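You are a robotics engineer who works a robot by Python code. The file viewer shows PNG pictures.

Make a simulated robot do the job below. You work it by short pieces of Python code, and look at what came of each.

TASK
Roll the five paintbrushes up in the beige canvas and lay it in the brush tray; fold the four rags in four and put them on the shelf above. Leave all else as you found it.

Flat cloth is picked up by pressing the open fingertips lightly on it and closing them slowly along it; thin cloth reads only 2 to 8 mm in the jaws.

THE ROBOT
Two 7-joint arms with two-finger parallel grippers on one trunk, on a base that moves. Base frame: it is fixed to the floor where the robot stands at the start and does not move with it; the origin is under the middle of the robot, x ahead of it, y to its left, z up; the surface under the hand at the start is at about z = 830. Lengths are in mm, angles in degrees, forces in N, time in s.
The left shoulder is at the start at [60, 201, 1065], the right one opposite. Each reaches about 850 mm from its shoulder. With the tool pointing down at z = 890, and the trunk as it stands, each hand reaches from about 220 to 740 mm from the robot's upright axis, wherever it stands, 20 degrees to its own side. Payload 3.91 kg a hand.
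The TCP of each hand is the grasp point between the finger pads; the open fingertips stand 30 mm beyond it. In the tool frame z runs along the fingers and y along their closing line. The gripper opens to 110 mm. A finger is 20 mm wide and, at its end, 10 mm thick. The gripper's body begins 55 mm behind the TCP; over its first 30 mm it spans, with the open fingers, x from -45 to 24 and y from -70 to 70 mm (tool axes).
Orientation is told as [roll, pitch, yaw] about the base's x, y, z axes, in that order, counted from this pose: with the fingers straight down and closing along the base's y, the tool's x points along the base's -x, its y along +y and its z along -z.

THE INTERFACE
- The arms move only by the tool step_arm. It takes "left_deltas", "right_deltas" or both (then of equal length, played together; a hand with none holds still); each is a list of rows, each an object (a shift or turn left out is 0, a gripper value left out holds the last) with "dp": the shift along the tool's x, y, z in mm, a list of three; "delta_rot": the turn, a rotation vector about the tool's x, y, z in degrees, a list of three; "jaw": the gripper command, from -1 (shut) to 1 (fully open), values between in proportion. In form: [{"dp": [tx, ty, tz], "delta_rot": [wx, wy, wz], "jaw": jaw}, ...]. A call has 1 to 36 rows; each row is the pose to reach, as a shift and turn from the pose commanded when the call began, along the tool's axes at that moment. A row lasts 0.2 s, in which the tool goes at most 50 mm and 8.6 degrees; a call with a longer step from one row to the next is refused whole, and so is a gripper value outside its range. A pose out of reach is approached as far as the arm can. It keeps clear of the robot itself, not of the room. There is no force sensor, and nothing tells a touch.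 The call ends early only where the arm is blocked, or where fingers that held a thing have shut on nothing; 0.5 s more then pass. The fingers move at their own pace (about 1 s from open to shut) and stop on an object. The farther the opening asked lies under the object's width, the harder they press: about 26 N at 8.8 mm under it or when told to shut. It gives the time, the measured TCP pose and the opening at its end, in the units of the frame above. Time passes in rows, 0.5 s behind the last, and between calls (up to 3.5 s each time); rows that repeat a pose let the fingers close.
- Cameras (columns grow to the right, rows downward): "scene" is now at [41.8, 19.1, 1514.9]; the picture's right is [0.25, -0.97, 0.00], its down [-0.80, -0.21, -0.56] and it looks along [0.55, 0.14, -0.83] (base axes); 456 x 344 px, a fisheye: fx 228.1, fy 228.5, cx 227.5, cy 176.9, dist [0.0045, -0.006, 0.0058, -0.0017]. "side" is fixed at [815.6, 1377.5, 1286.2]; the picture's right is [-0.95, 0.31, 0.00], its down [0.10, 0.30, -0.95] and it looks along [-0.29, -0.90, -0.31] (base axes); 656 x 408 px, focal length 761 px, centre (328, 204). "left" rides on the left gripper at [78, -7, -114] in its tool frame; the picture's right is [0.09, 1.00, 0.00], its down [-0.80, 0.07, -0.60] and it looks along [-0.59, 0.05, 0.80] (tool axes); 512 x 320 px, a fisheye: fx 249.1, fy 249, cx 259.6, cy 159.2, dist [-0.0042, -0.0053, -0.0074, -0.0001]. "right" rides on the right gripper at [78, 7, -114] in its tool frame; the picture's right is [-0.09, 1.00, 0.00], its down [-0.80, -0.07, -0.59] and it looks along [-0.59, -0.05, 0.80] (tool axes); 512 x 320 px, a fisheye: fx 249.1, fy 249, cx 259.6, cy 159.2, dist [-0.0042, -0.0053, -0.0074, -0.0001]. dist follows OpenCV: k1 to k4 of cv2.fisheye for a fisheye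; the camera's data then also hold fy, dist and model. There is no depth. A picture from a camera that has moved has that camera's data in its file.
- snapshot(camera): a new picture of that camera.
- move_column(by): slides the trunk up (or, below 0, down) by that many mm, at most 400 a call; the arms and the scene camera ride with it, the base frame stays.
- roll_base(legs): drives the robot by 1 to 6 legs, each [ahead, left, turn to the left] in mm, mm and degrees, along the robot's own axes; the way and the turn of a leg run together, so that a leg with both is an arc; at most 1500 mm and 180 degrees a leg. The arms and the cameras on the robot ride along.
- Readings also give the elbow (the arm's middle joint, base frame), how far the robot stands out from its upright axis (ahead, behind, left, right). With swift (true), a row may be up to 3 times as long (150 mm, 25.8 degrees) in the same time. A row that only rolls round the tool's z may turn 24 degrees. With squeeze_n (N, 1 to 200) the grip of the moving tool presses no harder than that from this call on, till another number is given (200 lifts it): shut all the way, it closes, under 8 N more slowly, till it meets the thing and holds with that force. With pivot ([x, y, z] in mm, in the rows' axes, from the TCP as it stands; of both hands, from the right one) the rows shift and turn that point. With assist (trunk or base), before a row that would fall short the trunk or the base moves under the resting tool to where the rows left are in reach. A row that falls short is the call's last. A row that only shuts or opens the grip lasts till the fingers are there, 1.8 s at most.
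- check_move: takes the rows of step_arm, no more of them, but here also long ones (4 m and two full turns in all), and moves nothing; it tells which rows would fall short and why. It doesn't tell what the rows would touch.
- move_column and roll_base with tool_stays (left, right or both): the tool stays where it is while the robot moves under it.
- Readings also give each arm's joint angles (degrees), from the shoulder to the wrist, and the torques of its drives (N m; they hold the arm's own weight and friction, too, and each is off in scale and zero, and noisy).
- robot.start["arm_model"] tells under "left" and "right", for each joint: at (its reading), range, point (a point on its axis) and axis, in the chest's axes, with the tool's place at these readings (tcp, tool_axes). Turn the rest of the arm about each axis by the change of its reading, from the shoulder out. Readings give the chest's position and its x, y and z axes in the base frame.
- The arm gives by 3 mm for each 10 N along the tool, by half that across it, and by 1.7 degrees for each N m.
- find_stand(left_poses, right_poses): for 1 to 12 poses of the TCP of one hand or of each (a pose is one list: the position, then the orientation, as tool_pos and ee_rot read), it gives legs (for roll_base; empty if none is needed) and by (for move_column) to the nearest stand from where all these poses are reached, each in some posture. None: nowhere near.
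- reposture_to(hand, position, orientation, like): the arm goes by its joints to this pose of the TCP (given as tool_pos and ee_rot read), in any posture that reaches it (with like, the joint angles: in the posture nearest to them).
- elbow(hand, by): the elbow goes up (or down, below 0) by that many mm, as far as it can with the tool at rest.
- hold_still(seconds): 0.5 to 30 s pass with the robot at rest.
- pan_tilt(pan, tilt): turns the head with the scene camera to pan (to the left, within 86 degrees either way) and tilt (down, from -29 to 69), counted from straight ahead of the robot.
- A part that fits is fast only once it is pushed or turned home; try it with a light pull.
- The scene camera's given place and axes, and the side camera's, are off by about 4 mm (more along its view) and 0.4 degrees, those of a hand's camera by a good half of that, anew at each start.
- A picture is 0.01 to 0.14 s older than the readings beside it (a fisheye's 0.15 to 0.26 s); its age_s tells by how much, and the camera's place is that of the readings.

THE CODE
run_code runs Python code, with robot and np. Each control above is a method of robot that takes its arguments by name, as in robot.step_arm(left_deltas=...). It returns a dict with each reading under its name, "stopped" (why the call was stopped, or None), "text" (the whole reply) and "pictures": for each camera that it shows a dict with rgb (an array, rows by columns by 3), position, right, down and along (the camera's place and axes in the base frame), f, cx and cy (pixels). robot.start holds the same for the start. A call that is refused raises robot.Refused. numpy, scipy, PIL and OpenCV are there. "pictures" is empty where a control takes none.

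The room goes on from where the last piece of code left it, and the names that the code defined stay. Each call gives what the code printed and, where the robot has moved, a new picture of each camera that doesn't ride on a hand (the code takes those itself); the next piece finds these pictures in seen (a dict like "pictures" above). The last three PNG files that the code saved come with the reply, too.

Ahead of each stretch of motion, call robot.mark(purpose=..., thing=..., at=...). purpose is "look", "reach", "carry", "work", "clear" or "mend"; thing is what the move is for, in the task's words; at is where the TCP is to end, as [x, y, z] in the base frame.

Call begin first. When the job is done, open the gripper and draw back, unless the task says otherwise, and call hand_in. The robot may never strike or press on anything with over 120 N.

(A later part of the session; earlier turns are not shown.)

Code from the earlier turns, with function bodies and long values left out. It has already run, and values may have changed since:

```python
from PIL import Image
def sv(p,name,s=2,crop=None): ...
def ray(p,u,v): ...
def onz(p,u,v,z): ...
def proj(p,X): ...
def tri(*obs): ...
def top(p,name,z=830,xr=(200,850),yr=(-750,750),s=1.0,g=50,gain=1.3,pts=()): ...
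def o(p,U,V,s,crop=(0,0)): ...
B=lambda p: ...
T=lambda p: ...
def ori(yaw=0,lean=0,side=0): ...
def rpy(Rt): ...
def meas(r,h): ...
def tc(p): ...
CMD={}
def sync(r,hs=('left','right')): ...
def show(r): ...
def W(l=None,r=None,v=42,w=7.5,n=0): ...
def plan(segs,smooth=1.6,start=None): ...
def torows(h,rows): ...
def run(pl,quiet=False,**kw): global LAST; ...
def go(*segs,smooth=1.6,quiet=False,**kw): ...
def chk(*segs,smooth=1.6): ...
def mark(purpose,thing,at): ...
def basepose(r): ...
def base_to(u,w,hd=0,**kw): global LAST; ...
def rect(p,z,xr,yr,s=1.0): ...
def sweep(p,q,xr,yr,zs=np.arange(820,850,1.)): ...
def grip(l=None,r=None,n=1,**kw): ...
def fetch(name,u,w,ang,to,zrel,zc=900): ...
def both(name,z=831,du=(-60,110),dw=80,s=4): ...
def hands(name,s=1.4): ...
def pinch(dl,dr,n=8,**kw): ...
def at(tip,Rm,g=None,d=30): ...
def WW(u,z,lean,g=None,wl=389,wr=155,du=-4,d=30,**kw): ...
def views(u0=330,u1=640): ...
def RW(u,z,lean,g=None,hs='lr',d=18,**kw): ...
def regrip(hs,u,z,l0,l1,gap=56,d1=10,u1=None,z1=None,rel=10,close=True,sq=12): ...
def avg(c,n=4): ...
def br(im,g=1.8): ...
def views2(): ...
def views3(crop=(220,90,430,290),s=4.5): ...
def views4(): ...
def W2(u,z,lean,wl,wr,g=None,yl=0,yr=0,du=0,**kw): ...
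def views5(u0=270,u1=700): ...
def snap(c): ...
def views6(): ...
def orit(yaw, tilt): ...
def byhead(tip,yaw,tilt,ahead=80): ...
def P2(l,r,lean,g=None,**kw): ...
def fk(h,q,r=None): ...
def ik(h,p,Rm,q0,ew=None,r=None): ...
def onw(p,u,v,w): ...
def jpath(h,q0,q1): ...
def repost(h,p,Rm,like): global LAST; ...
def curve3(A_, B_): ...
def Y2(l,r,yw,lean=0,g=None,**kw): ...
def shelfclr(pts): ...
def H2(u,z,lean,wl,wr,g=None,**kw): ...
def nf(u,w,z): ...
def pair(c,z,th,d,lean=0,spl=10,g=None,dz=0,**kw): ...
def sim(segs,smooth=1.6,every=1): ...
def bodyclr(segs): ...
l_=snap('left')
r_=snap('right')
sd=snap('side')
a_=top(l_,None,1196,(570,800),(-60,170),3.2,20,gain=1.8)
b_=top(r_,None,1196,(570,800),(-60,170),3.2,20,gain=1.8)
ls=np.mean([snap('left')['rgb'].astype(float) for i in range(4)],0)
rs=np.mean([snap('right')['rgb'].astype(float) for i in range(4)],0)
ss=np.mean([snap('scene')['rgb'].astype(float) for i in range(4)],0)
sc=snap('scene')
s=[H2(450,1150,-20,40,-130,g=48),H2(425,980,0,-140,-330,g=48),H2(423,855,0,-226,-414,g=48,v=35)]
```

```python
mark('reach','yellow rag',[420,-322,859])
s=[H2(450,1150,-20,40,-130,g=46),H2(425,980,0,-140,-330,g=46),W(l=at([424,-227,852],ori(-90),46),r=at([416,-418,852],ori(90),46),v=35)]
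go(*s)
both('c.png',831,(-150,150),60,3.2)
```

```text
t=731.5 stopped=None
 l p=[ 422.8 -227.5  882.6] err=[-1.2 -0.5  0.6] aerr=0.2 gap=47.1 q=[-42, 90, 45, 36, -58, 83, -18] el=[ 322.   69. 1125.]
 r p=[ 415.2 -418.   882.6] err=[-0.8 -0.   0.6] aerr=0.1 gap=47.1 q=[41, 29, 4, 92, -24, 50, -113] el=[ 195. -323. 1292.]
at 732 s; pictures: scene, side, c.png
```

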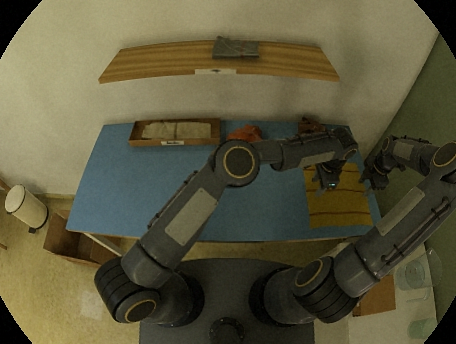

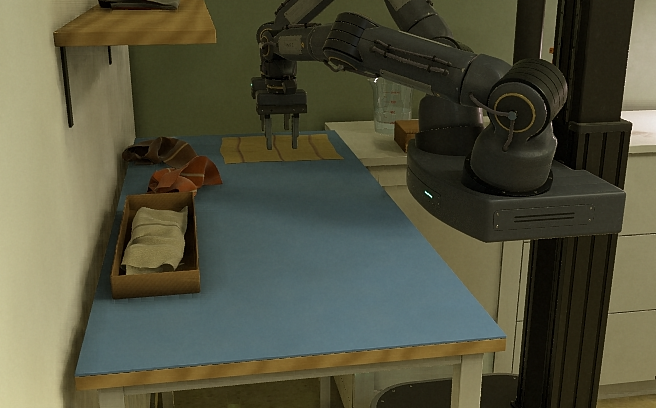

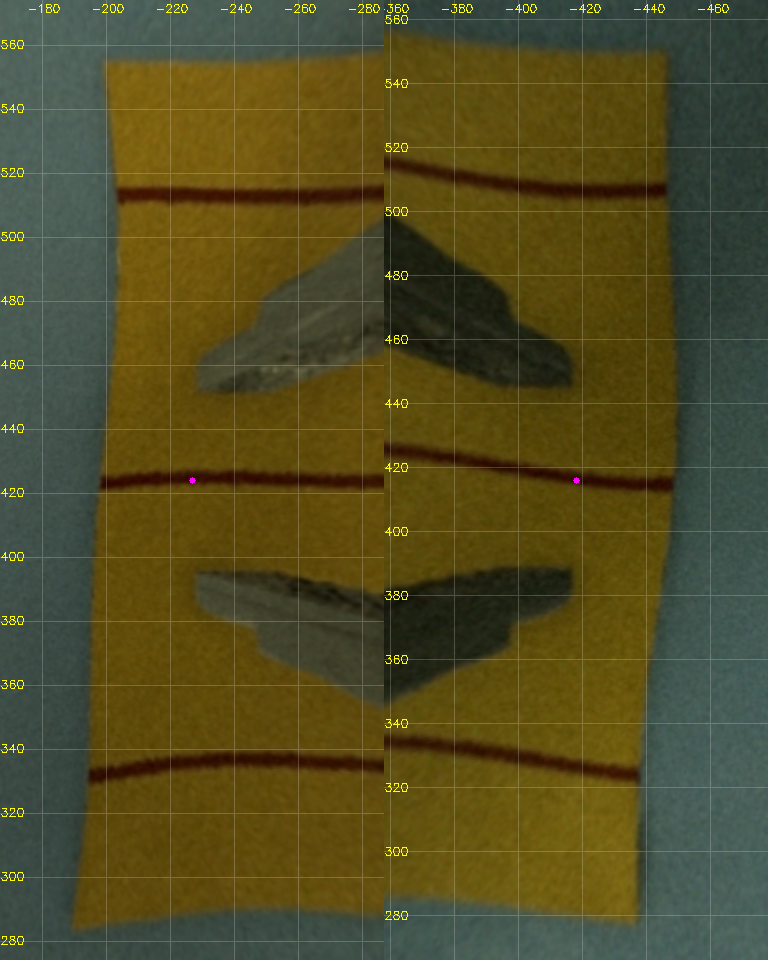

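```python
mark('work','yellow rag',[417,-322,859])
go(W(l=([421,-226,859.3],ori(-90),46),r=([414,-419,859.3],ori(90),46),v=14),smooth=1.0)
pinch([0,-3,0],[0,3,0],n=6)
l_=snap('left');r_=snap('right')
sv(np.clip(np.hstack([l_['rgb'][40:210,90:430],r_['rgb'][40:210,90:430]])*2.0,0,255).astype(np.uint8),'c.png',2.5)
```

```text
t=733.1 stopped=None
 l p=[ 420.4 -226.5  861.4] err=[-0.6 -0.5  2.1] aerr=0.1 gap=46.0 q=[-41, 92, 44, 38, -58, 81, -18] el=[ 324.   69. 1116.]
 r p=[ 413.9 -419.3  861.5] err=[-0.1 -0.3  2.2] aerr=0.1 gap=43.4 q=[41, 31, 4, 92, -25, 47, -113] el=[ 203. -329. 1282.]
t=738.0 stopped=None
 l p=[ 420.6 -228.9  861.4] err=[-0.4  0.1  2.1] aerr=0.2 gap=2.3 q=[-42, 93, 45, 36, -60, 82, -18] el=[ 322.   66. 1111.]
 r p=[ 413.7 -416.6  861.5] err=[-0.3 -0.6  2.2] aerr=0.4 gap=2.3 q=[41, 31, 4, 93, -25, 46, -113] el=[ 201. -327. 1283.]
at 738 s; pictures: scene, side, c.png
```

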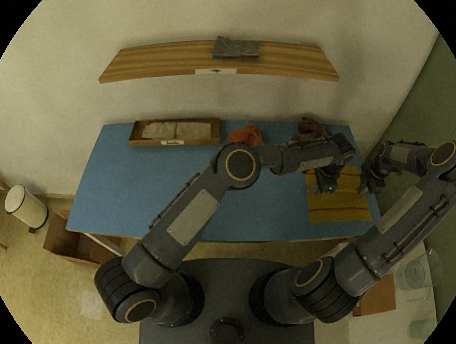

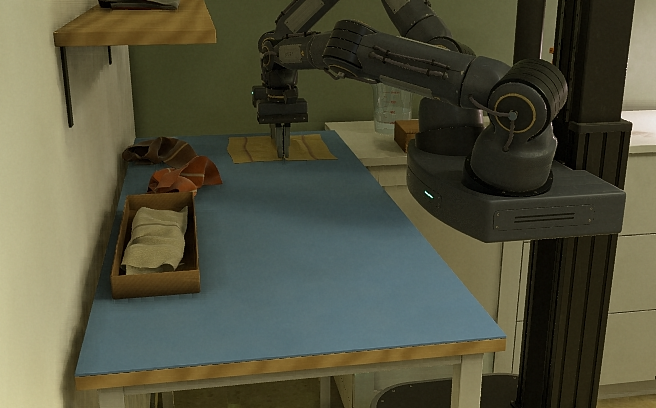

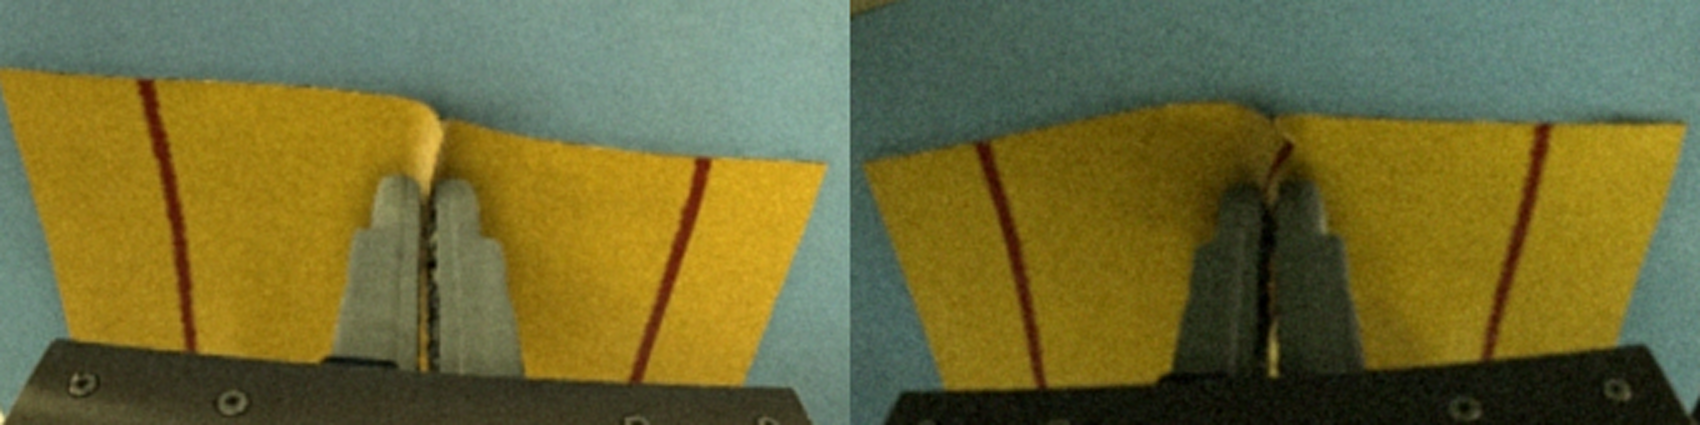

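```python
mark('work','yellow rag',[355,62,1005])
s=[W(l=at([416,-226,880],ori(-90),0),r=at([411,-415,880],ori(90),0),v=20),H2(405,960,0,-215,-405,v=28),H2(375,985,0,-80,-270,v=38),H2(355,975,0,157,-33,v=38)]
go(*s)
l_=snap('left');r_=snap('right');sd=snap('side');sc=snap('scene')
sv(np.clip(np.hstack([l_['rgb'],r_['rgb']])*1.5,0,255).astype(np.uint8),'a.png',1.6)
sv(np.clip(sd['rgb']*1.6,0,255).astype(np.uint8),'b.png',6,(260,90,420,225))
sv(np.clip(sc['rgb']*1.6,0,255).astype(np.uint8),'c.png',8,(170,160,300,240))
```

```text
t=742.7 stopped=None
 l p=[ 354.4  157.6 1006. ] err=[-0.6  0.6  1. ] aerr=0.2 gap=2.3 q=[20, 34, 66, 115, -46, 75, -21] el=[ 245.  439. 1293.]
 r p=[ 354.2  -33.2 1005.7] err=[-0.8 -0.2  0.7] aerr=0.2 gap=2.3 q=[-1, 15, 28, 118, -28, 62, -44] el=[ 159. -230. 1357.]
at 743 s; pictures: scene, side, a.png, b.png, c.png
```

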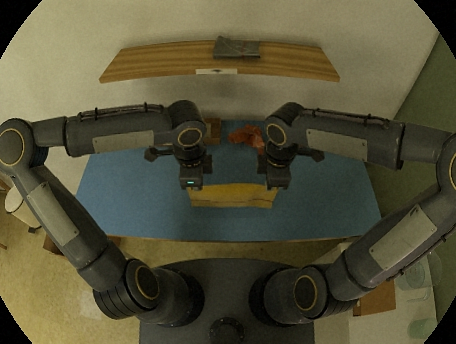

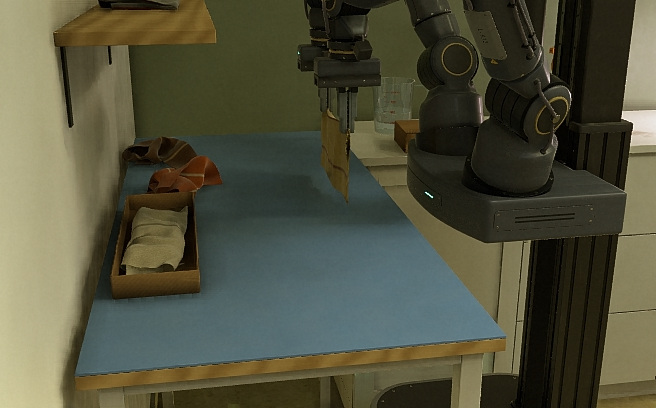

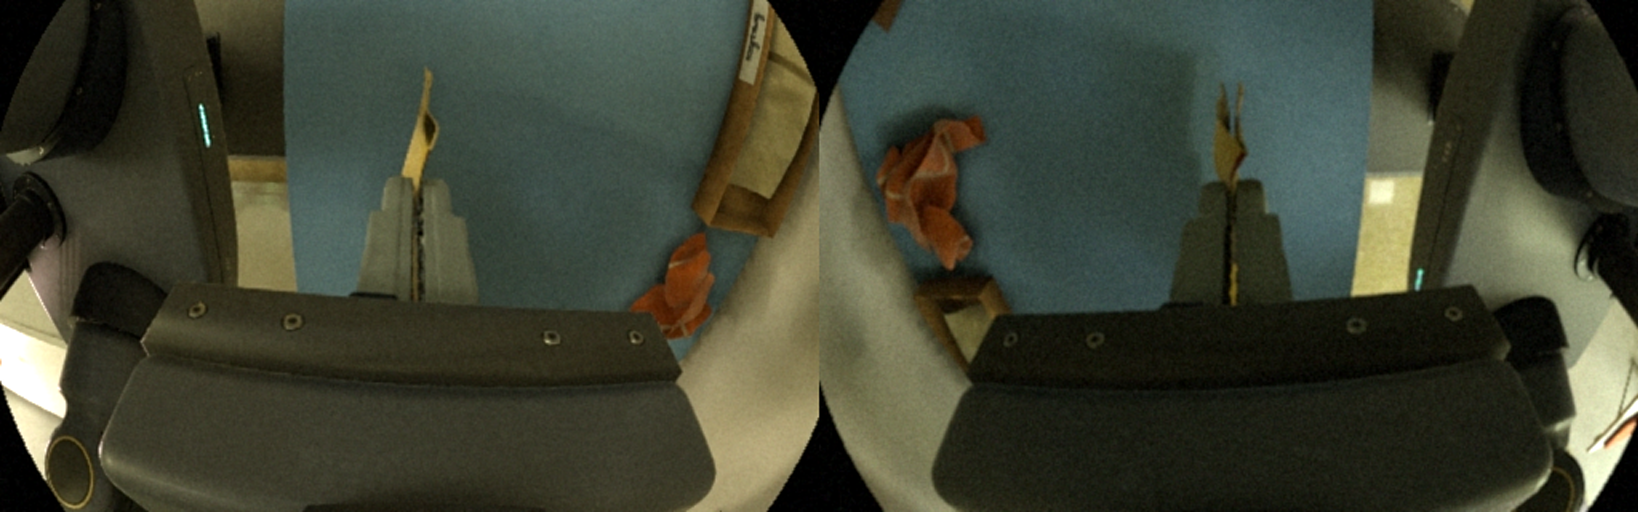

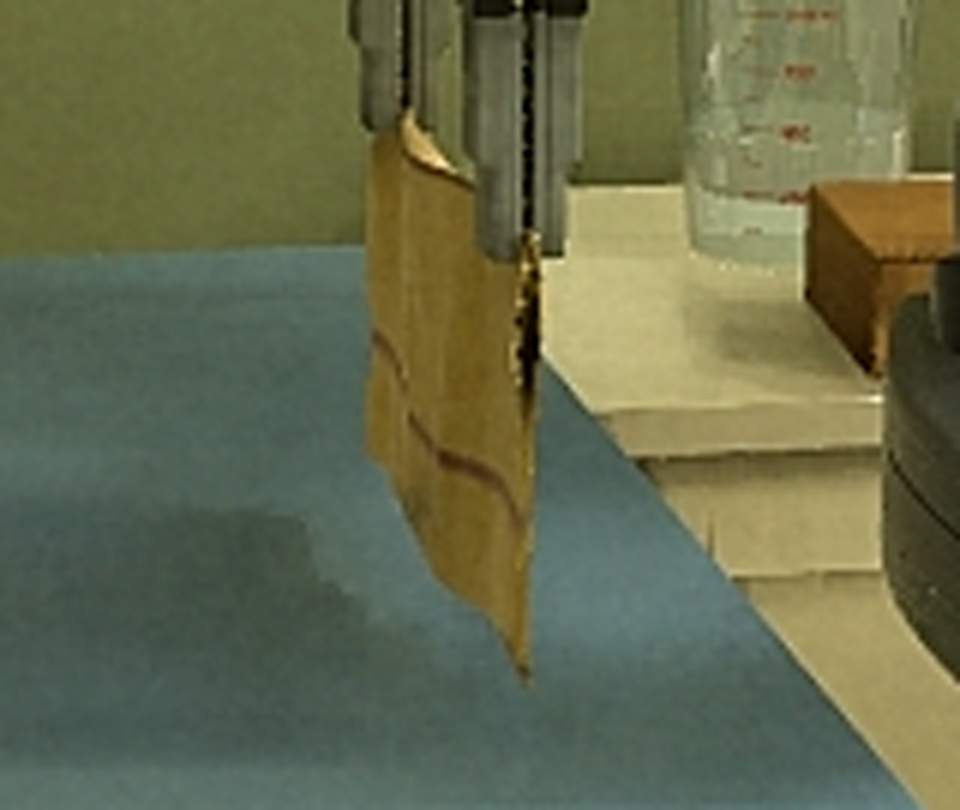

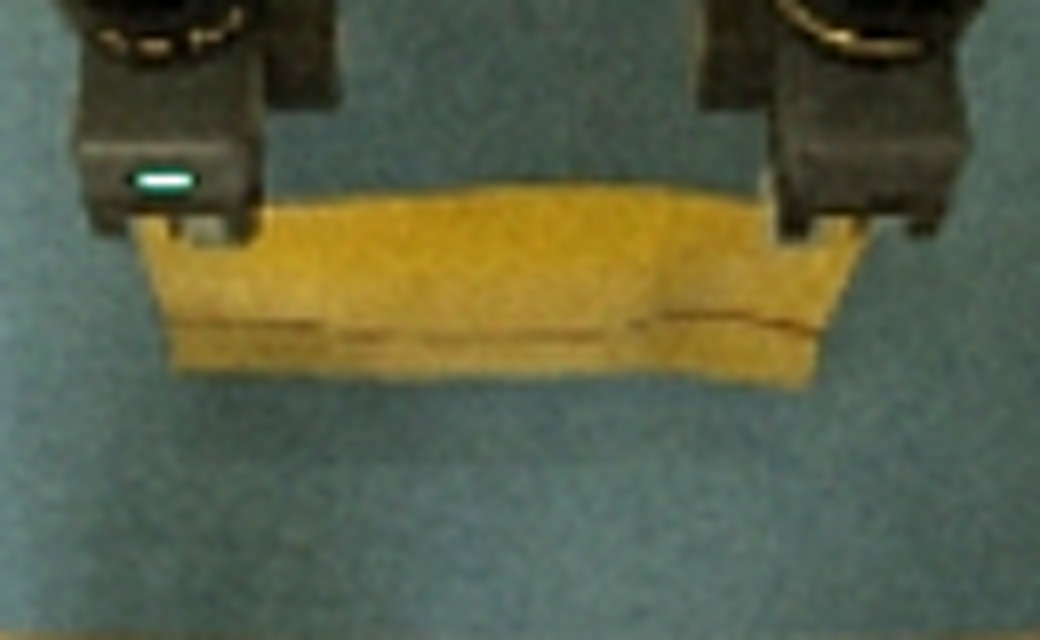

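```python
mark('work','yellow rag',[503,62,868])
go(H2(380,950,3,157,-33,v=20),H2(460,868,20,157,-33,v=25),H2(491,841,25,157,-33,v=18),quiet=True)
mark('clear','yellow rag',[500,62,920])
go(H2(493,843,25,157,-33,g=18,n=2),H2(506,860,22,157,-33,g=24,v=14),H2(506,888,14,157,-33,g=34,v=25),smooth=1.2,quiet=True)
sc=snap('scene');top(sc,'c.png',833,(320,580),(-100,230),3,50,gain=1.5)
mark('reach','yellow rag',[445,62,885])
go(W(l=at([510,125,895],ori(-128,9),50),r=at([440,-22,895],ori(48,2),50)),W(l=at([502,80,880],ori(-165,10),56),r=at([398,40,880],ori(14,-9),56)),pair((444,62),855,0,104,g=56))
l_=snap('left');r_=snap('right');sd=snap('side')
a_=top(l_,None,833,(340,560),(-90,220),2.6,20,gain=1.8,pts=[CMD['left'][0]]);b_=top(r_,None,833,(340,560),(-90,220),2.6,20,gain=1.8,pts=[CMD['right'][0]])
Image.fromarray(np.hstack([a_,b_])).save('a.png')
sv(np.clip(sd['rgb']*1.6,0,255).astype(np.uint8),'b.png',7,(215,140,375,230))
```

```text
t=750.9 stopped=None
 l p=[500.5  61.7 885.2] err=[-0.7 -0.3  0.7] aerr=0.3 gap=56.9 q=[5, 75, 60, 75, -67, 89, -117] el=[ 396.  339. 1121.]
 r p=[386.   61.9 885.2] err=[-0.8 -0.1  0.7] aerr=0.2 gap=56.9 q=[-38, 40, -6, 118, -38, 31, 67] el=[ 239.  -85. 1341.]
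at 751 s; pictures: scene, side, c.png, a.png, b.png
```

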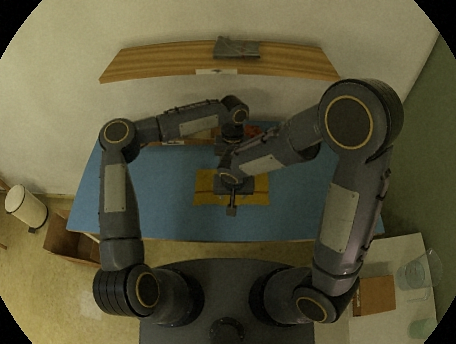

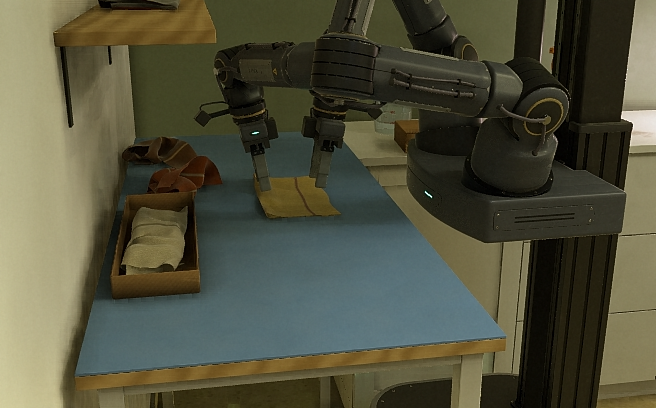

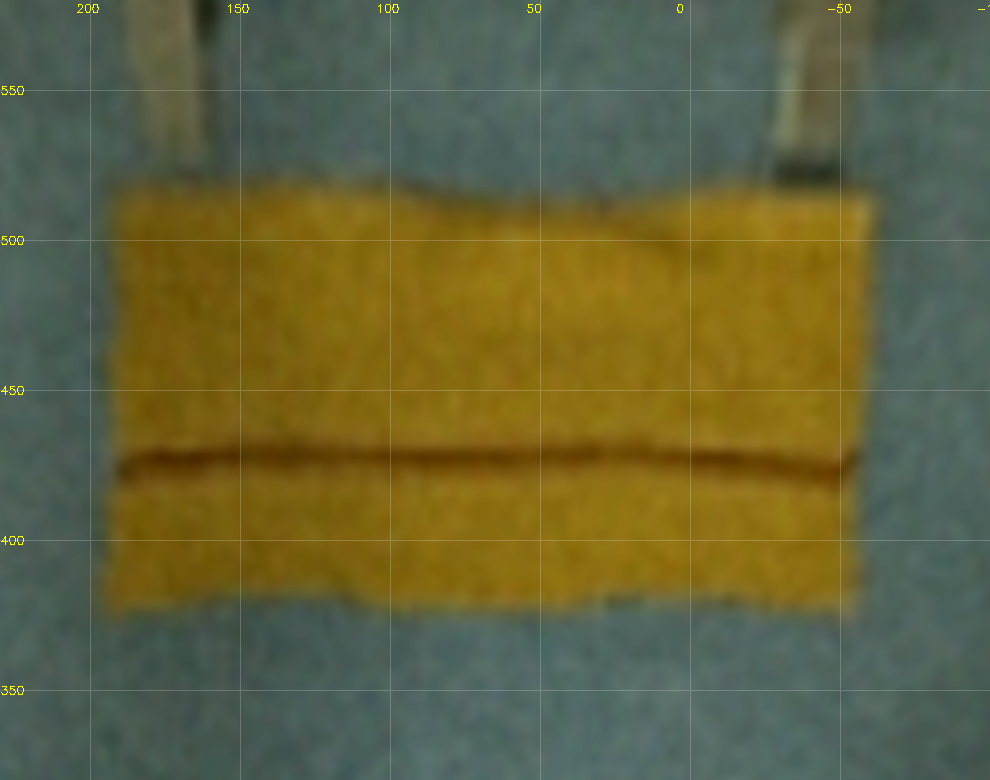

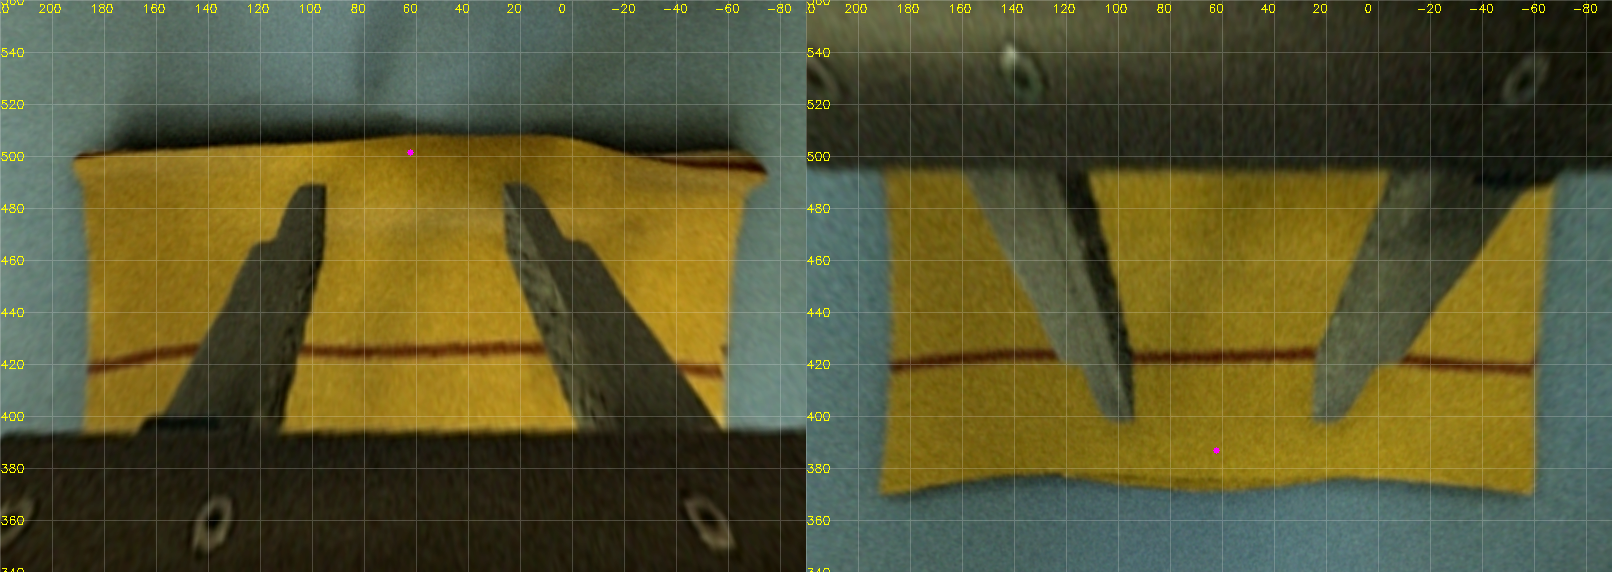

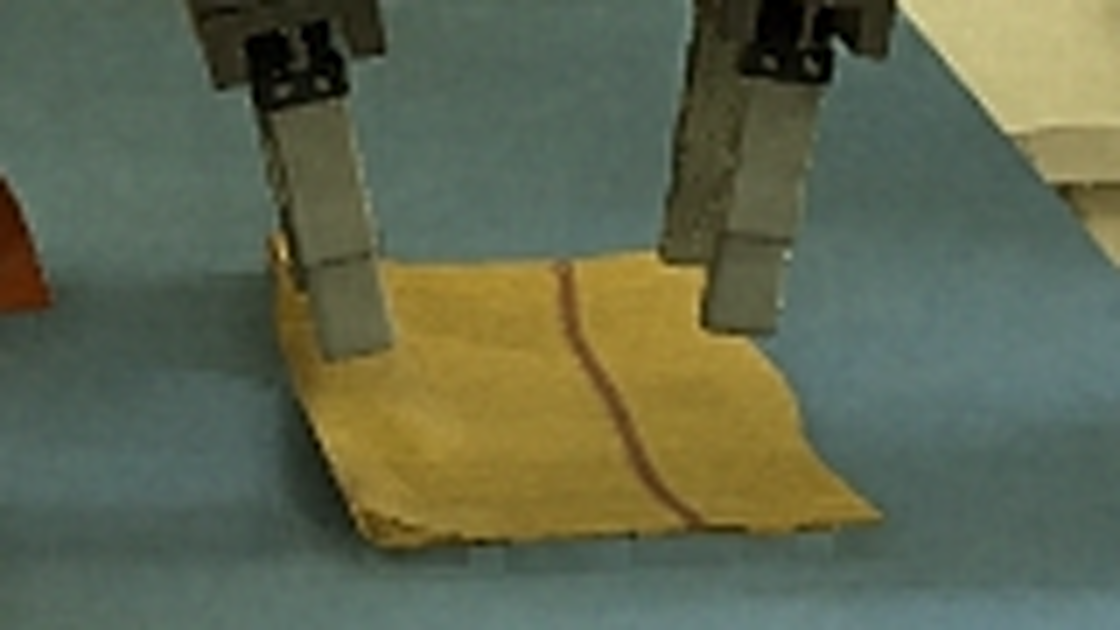

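```python
mark('work','yellow rag',[442,63,861])
go(pair((442,63),832,0,106,g=58,v=14),smooth=1.0,quiet=True)
pinch([-1,0,0],[1,0,0],n=7)
l_=snap('left');r_=snap('right')
im1=np.hstack([l_['rgb'][40:210,90:430],r_['rgb'][40:210,90:430]])
sv(np.clip(im1*1.8,0,255).astype(np.uint8),'c.png',2.5)
sd=snap('side');sv(np.clip(sd['rgb']*1.6,0,255).astype(np.uint8),'b.png',7,(215,140,375,230))
```

```text
t=755.7 stopped=None
 l p=[498.6  63.  863.2] err=[-0.6  0.   1.7] aerr=0.2 gap=3.6 q=[6, 77, 58, 76, -68, 86, -117] el=[ 397.  341. 1112.]
 r p=[384.1  62.8 863.8] err=[-0.7 -0.2  2.3] aerr=0.3 gap=9.6 q=[-40, 43, -8, 119, -40, 26, 70] el=[ 248.  -67. 1333.]
at 756 s; pictures: scene, side, c.png, b.png
```

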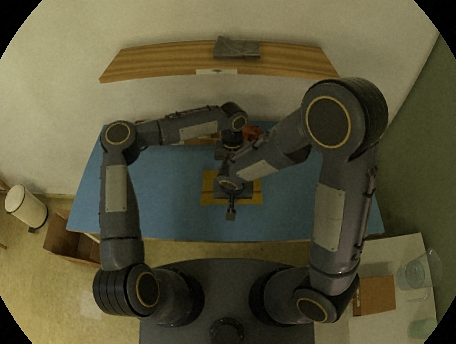

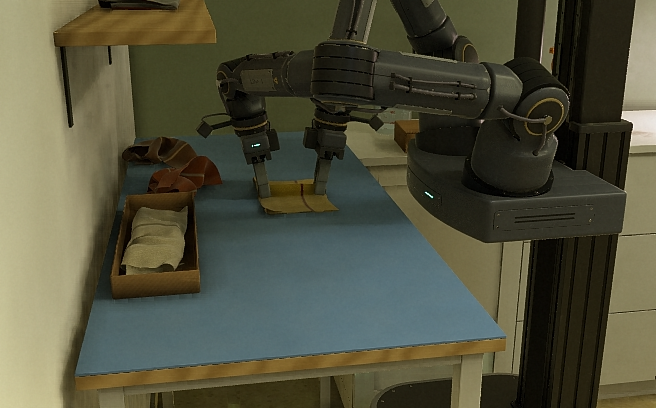

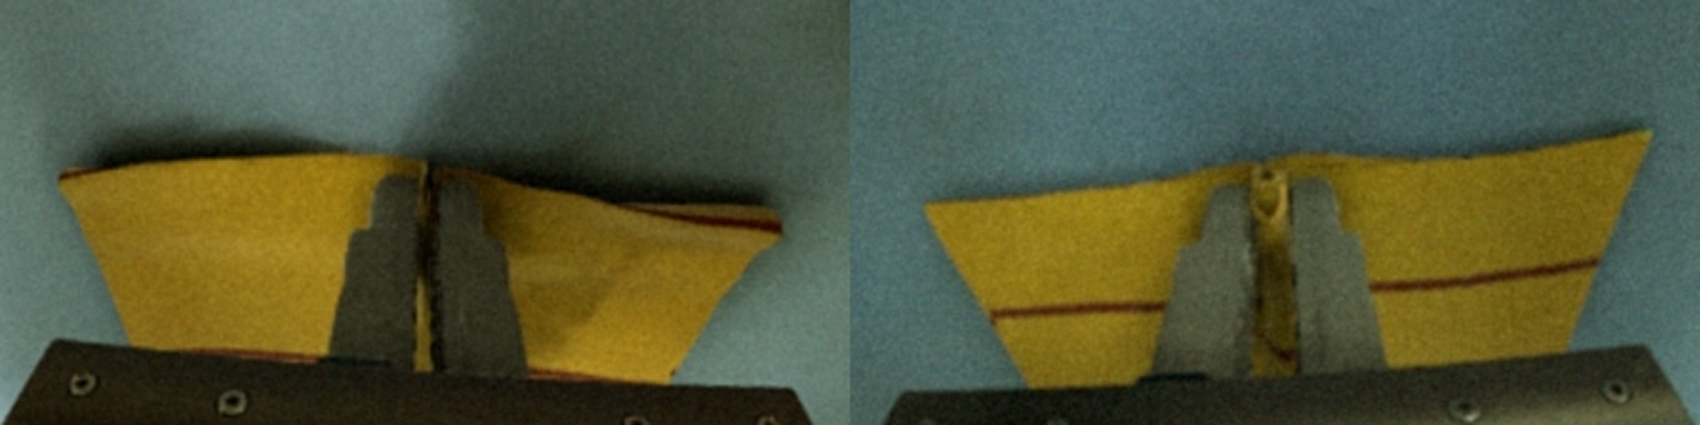

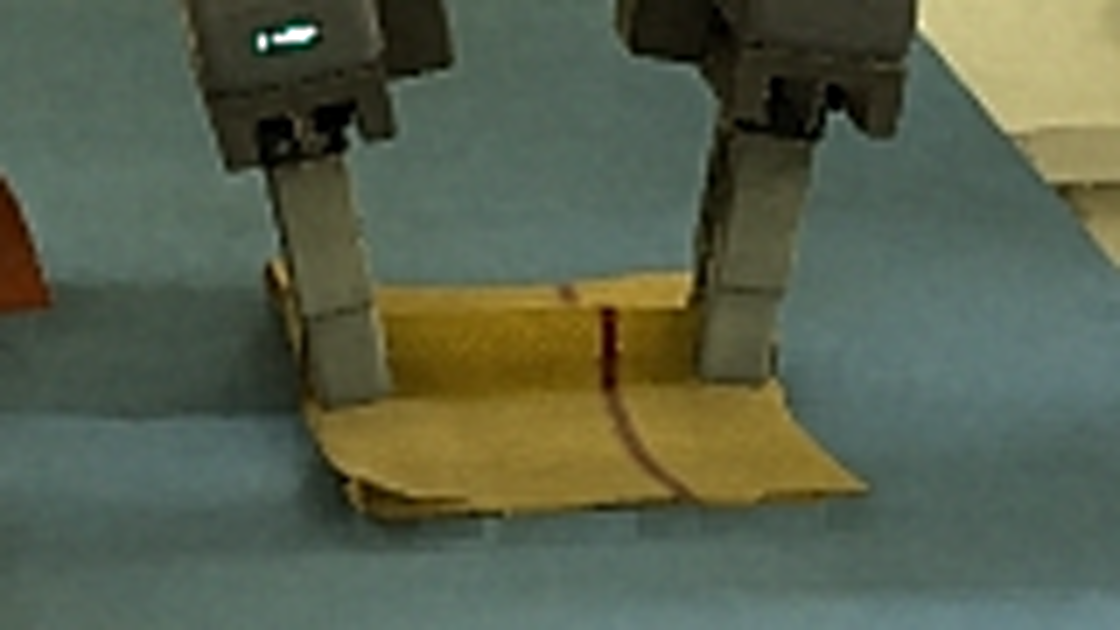

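```python
go(pair((442,63),834.6,0,104,g=0,n=2),pair((442,63),835.5,0,104,g=0,n=2),pair((442,63),841,0,104,g=0,v=4),pair((438,63),882,3,104,g=0,v=14),smooth=1.0)
l_=snap('left');r_=snap('right')
im1=np.hstack([l_['rgb'][40:210,90:430],r_['rgb'][40:210,90:430]])
sv(np.clip(im1*1.8,0,255).astype(np.uint8),'c.png',2.5)
sd=snap('side');sv(np.clip(sd['rgb']*1.6,0,255).astype(np.uint8),'b.png',7,(215,130,375,230))
```

```text
t=758.2 stopped=None
 l p=[495.   66.1 912.1] err=[-0.1  0.1  0.6] aerr=0.1 gap=3.6 q=[6, 72, 62, 77, -65, 90, -114] el=[ 391.  347. 1137.]
 r p=[380.8  59.1 912. ] err=[-0.  -1.   0.5] aerr=0.2 gap=3.9 q=[-37, 34, -3, 119, -36, 35, 62] el=[ 223. -108. 1352.]
at 758 s; pictures: scene, side, c.png, b.png
```

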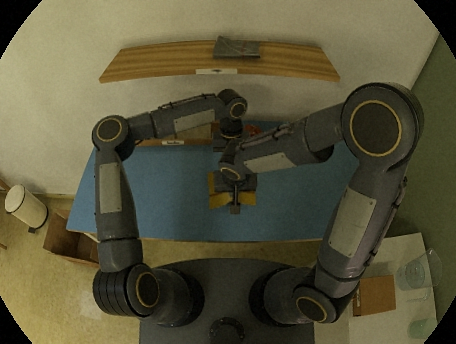

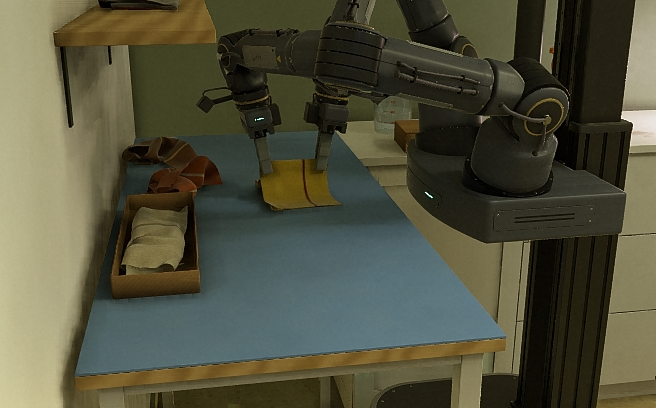

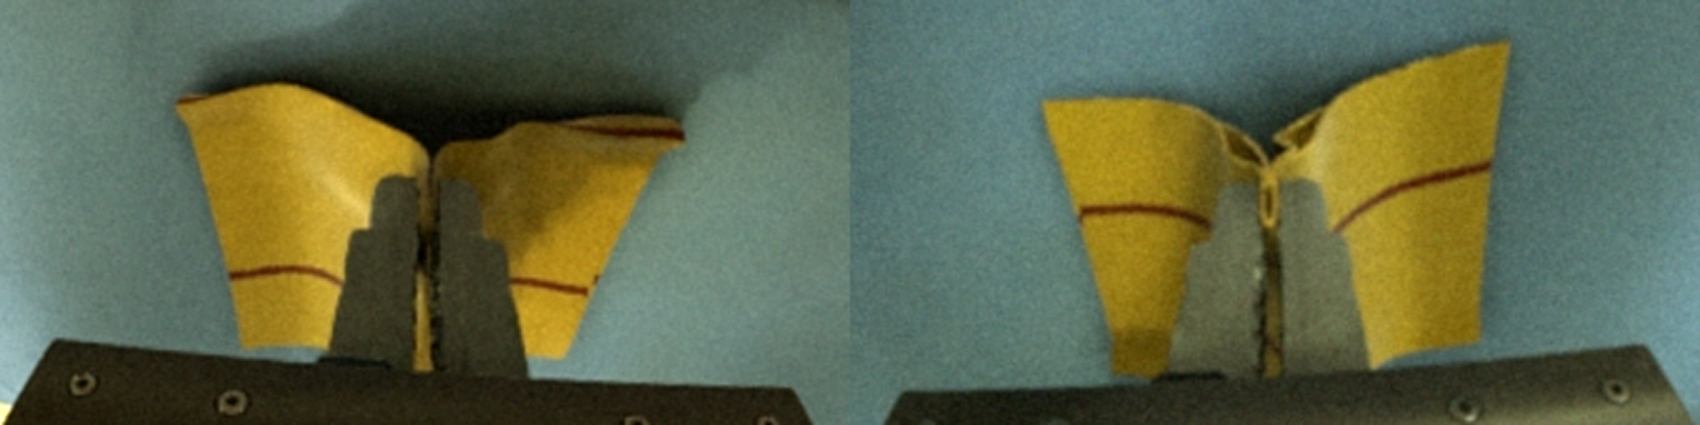

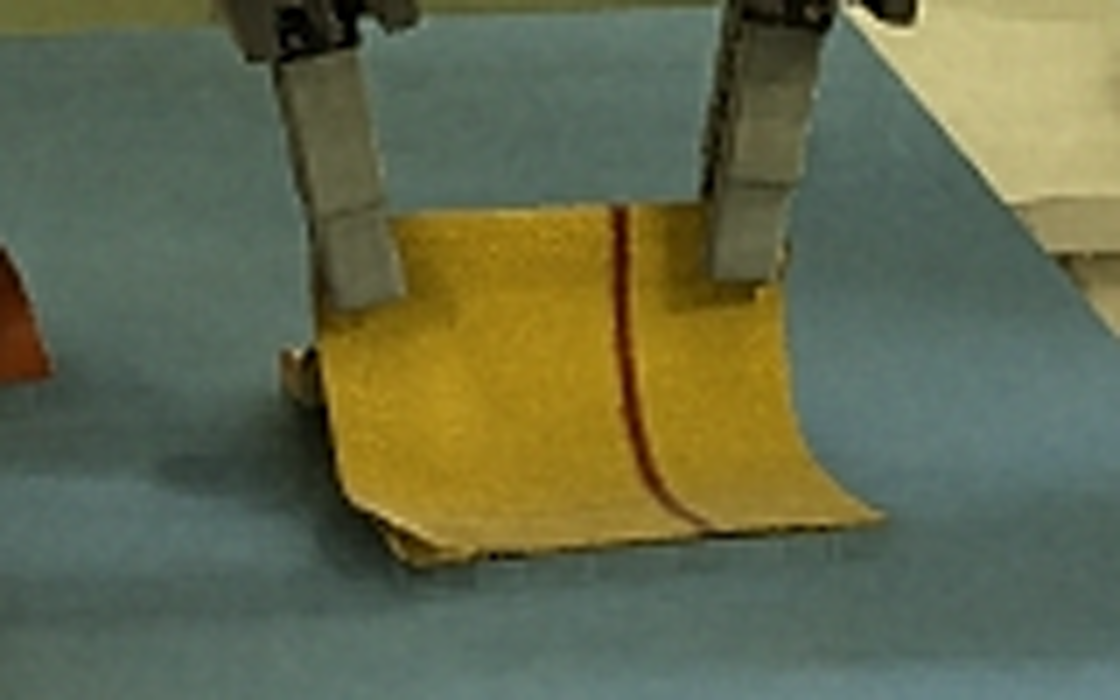

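```python
def toshelf(wc,d,c0=(428,63),th0=16):
    wm=lambda f:c0[1]+(wc-c0[1])*f
    return [pair(c0,960,th0,d,g=0,v=30),pair((410,wm(.15)),1060,70,d,lean=-8,g=0,v=35),pair((440,wm(.6)),1200,90,d,lean=-35,g=0,v=40),pair((510,wm(.9)),1310,90,d,lean=-55,g=0,v=40),pair((620,wc),1328,90,d,lean=-66,g=0,v=38),pair((700,wc),1322,90,d,lean=-74,g=0,v=30),pair((748,wc),1310,90,d,lean=-78,g=0,v=22)]
s=toshelf(-112,104)
chk(*s)
pl=plan(s);r=robot.check_move(**{h+'_deltas':torows(h,pl[h][-36:]) for h in pl});ok='every row is in reach' in r['text']
if ok:
    mark('carry','yellow rag',[630,-112,1222])
    go(*s)
    l_=snap('left');r_=snap('right');sc=snap('scene')
    sv(np.clip(np.hstack([l_['rgb'][30:200,110:300],r_['rgb'][30:200,220:410]])*1.8,0,255).astype(np.uint8),'c.png',4.4)
    sv(np.clip(sc['rgb']*1.5,0,255).astype(np.uint8),'a.png',8,(205,0,345,85))
```

```text
28 rows: every row is in reach
t=764.2 stopped=None
 l p=[ 718.7  -56.3 1316.6] err=[-0.4 -1.5  0.5] aerr=0.2 gap=3.6 q=[-29, 60, 44, 33, -105, 50, -37] el=[ 327.  203. 1256.]
 r p=[ 718.6 -170.6 1317.2] err=[-0.5 -1.4  1.1] aerr=0.3 gap=3.9 q=[0, 24, 5, 64, 1, 17, -111] el=[ 207. -226. 1340.]
at 765 s; pictures: scene, side, c.png, a.png
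```

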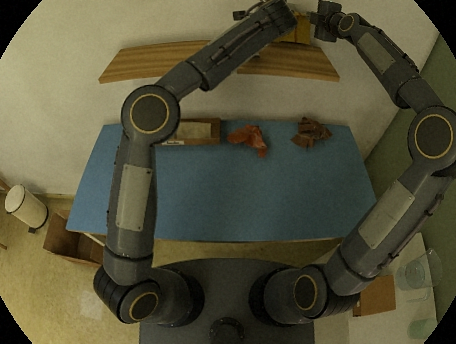

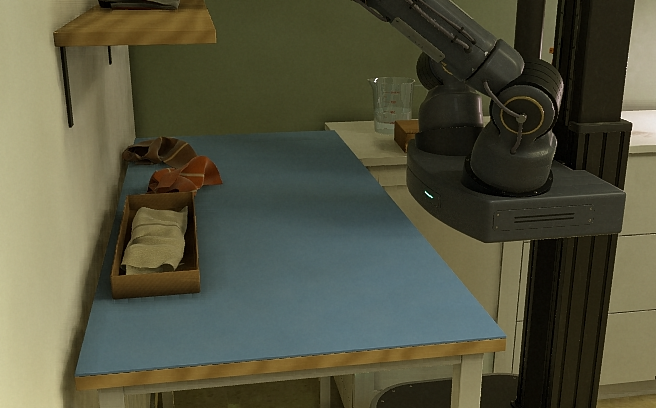

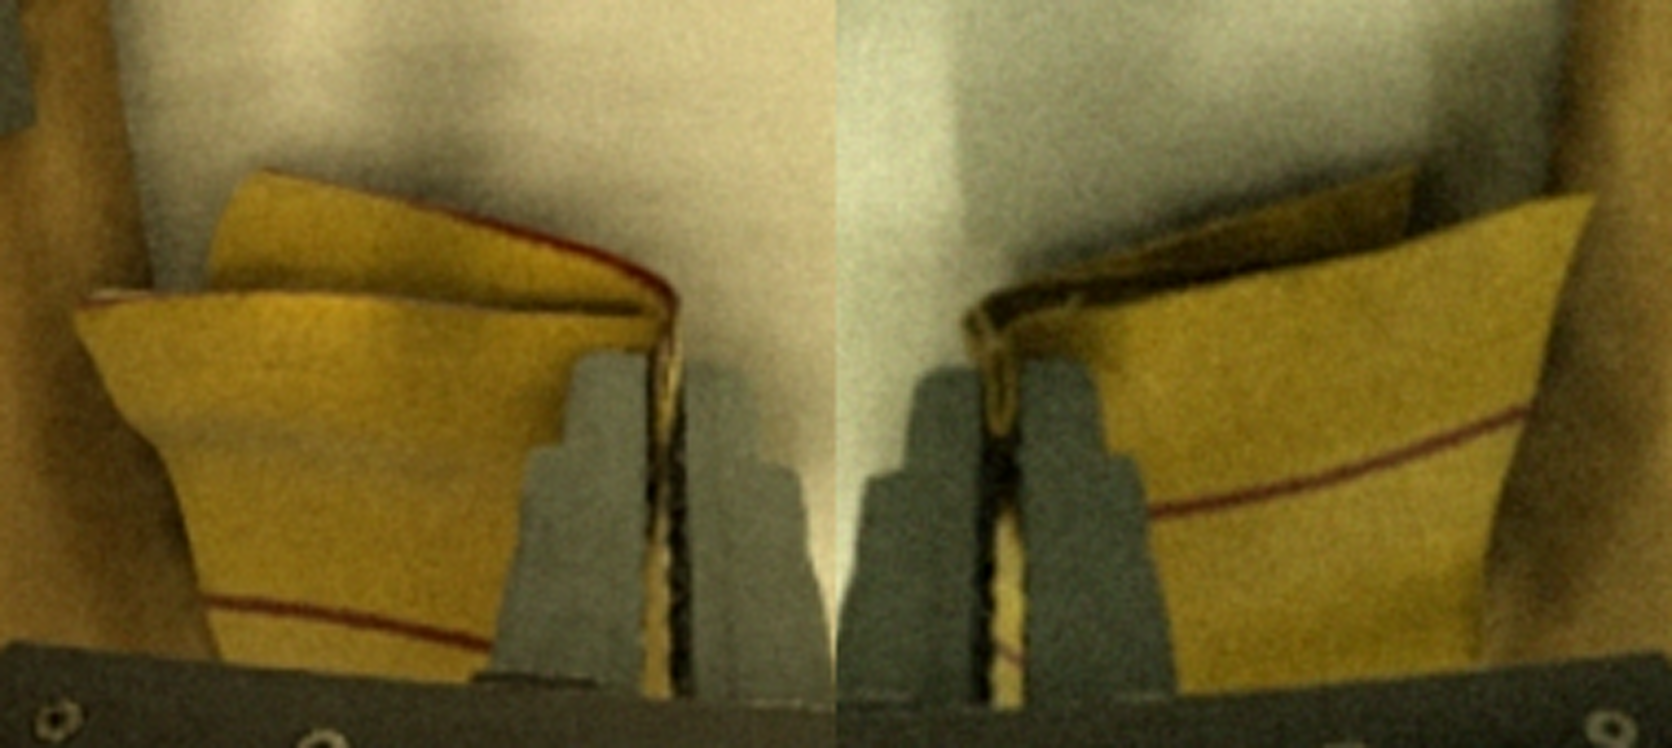

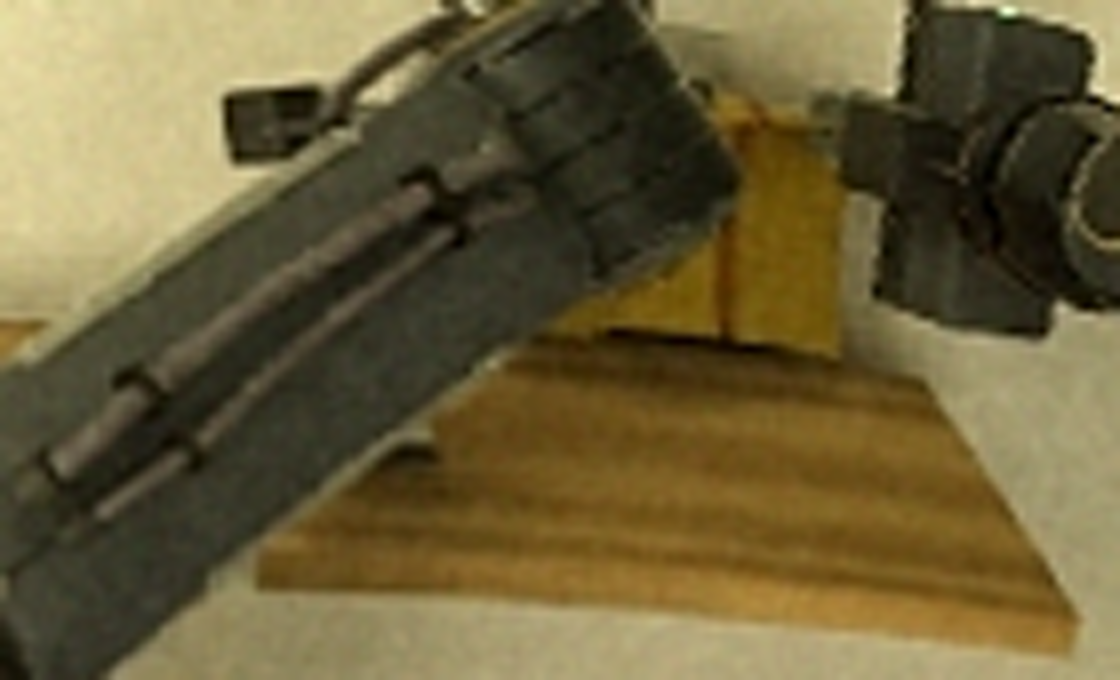

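```python
print(onw(*o(l_,75,315,4.4,(110,30)),-50).round(),onw(*o(r_,1595-836,195,4.4,(220,30)),-183).round())
def layshelf(wc,d,u0=746,z0=1290): return [pair((u0,wc),z0,90,d,lean=-78,g=0,v=14),pair((u0-31,wc),z0-9,90,d,lean=-74,g=0,v=14),pair((u0-66,wc),1251,90,d,lean=-64,g=0,v=16),pair((u0-93,wc),1207,90,d,lean=-54,g=0,v=14)]
lay=layshelf(-112,104,744,1290)
print(bodyclr(lay));chk(*lay)
go(*lay,smooth=1.2)
l_=snap('left');r_=snap('right');sc=snap('scene');sd=snap('side')
sv(np.clip(np.hstack([l_['rgb'][0:210,110:400],r_['rgb'][0:210,110:400]])*1.6,0,255).astype(np.uint8),'c.png',2.9)
sv(np.clip(sc['rgb']*1.5,0,255).astype(np.uint8),'a.png',8,(205,10,345,95))
```

```text
[ 731.  -50. 1219.] [ 758. -183. 1201.]
33.827649657644415
12 rows: every row is in reach
t=768.0 stopped=None
 l p=[ 627.   -55.9 1224.8] err=[-0.1 -1.1  0.4] aerr=0.3 gap=3.6 q=[-24, 53, 49, 56, -89, 67, -29] el=[ 318.  251. 1278.]
 r p=[ 626.5 -170.2 1224.6] err=[-0.6 -1.   0.2] aerr=0.3 gap=3.9 q=[-5, 14, -3, 81, -6, 33, -99] el=[ 150. -226. 1362.]
at 768 s; pictures: scene, side, c.png, a.png
```

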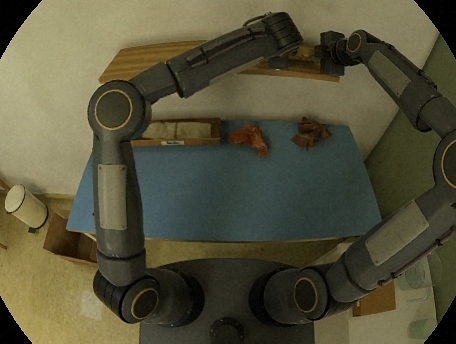

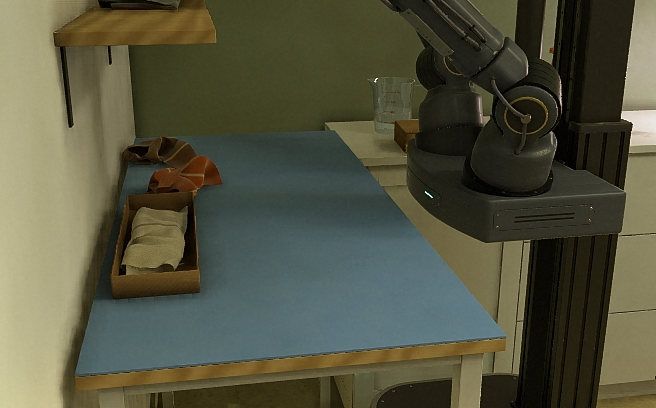

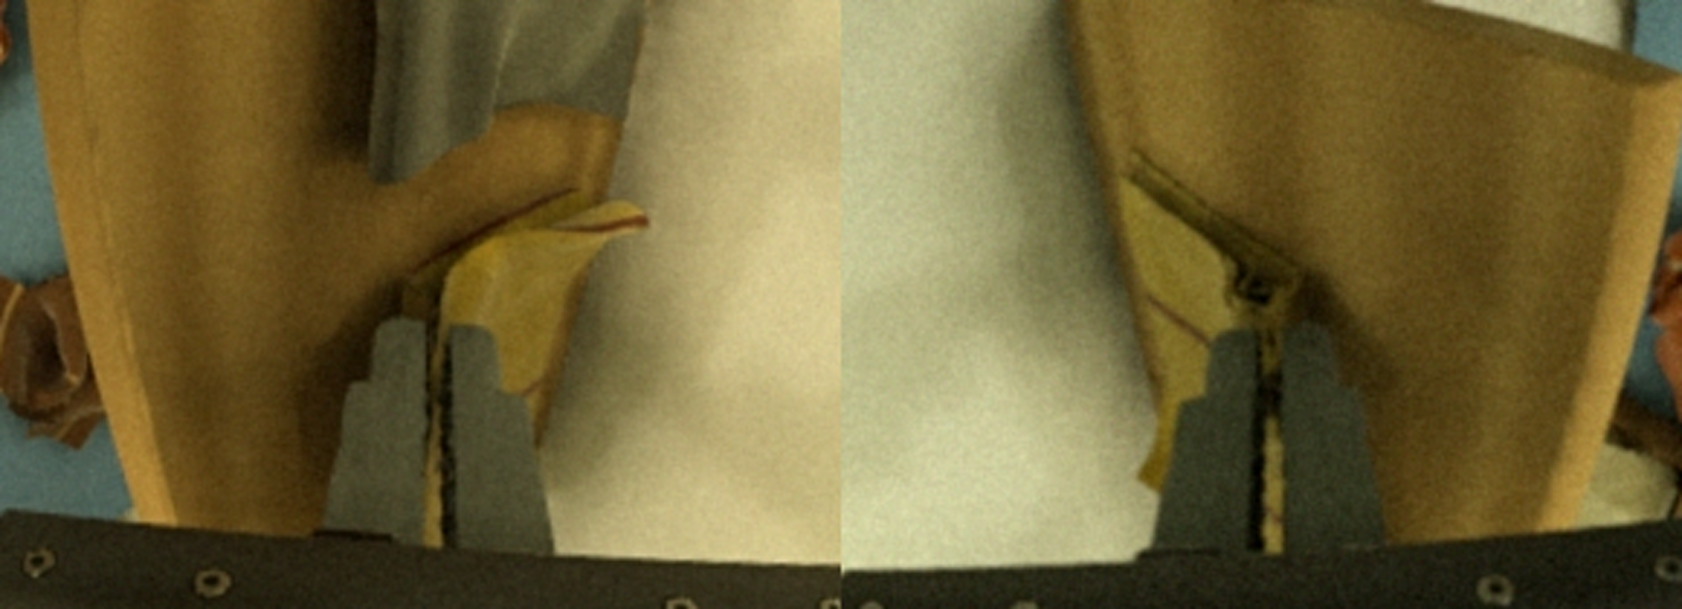

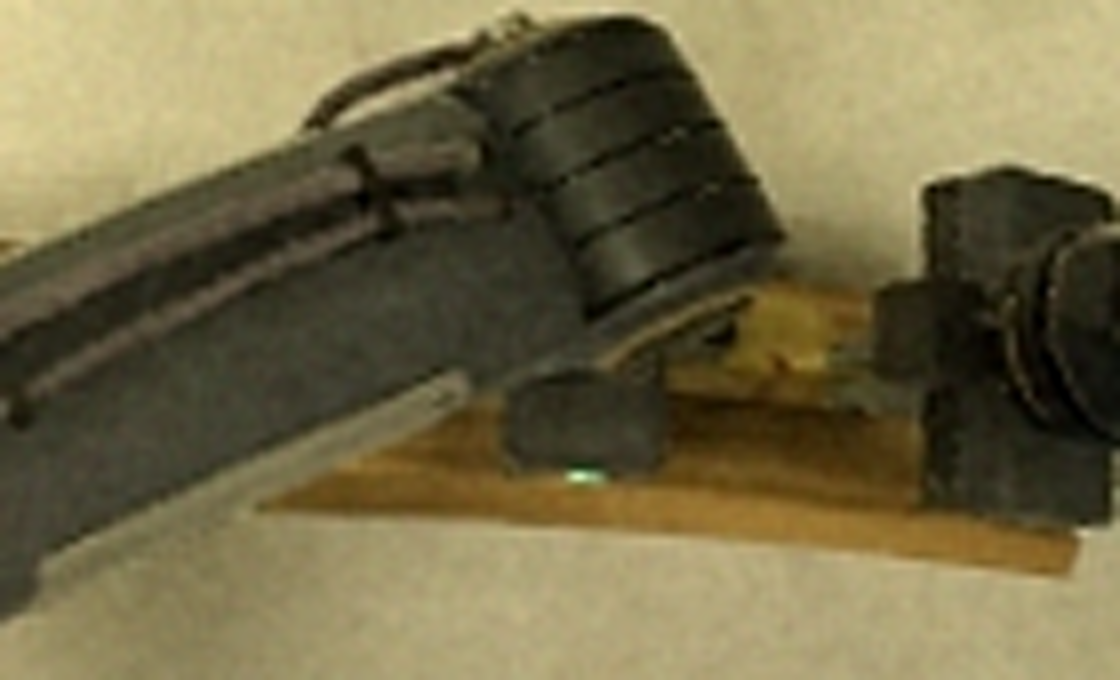

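```python
def leave(wc,d,u=651): return [pair((u-1,wc),1209,90,d,lean=-54,g=16,n=3),pair((u-38,wc),1226,90,d+2,lean=-54,g=20,v=14),pair((530,wc+10),1245,90,d+40,lean=-46,g=40,v=35)]
mark('clear','yellow rag',[505,-102,1265])
go(*leave(-112,104),smooth=1.2)
l_=snap('left');r_=snap('right');sc=snap('scene');sd=snap('side')
sv(np.clip(np.hstack([l_['rgb'][0:210,110:400],r_['rgb'][0:210,110:400]])*1.6,0,255).astype(np.uint8),'c.png',2.9)
sv(np.clip(sc['rgb']*1.5,0,255).astype(np.uint8),'a.png',7,(195,20,355,170))
ss=np.mean([snap('side')['rgb'].astype(float) for i in range(4)],0)
sv(np.clip(ss*2,0,255).astype(np.uint8),'b.png',11,(115,128,230,200))
```

```text
t=771.2 stopped=None
 l p=[ 508.   -24.4 1265.8] err=[-0.8  0.4  0.3] aerr=0.2 gap=39.8 q=[-21, 40, 57, 70, -78, 80, -24] el=[ 272.  298. 1321.]
 r p=[ 507.8 -179.1 1266.5] err=[-0.9  0.1  1. ] aerr=0.2 gap=39.8 q=[-9, -3, -2, 88, -11, 52, -92] el=[  53. -239. 1366.]
at 771 s; pictures: scene, side, c.png, a.png, b.png
```

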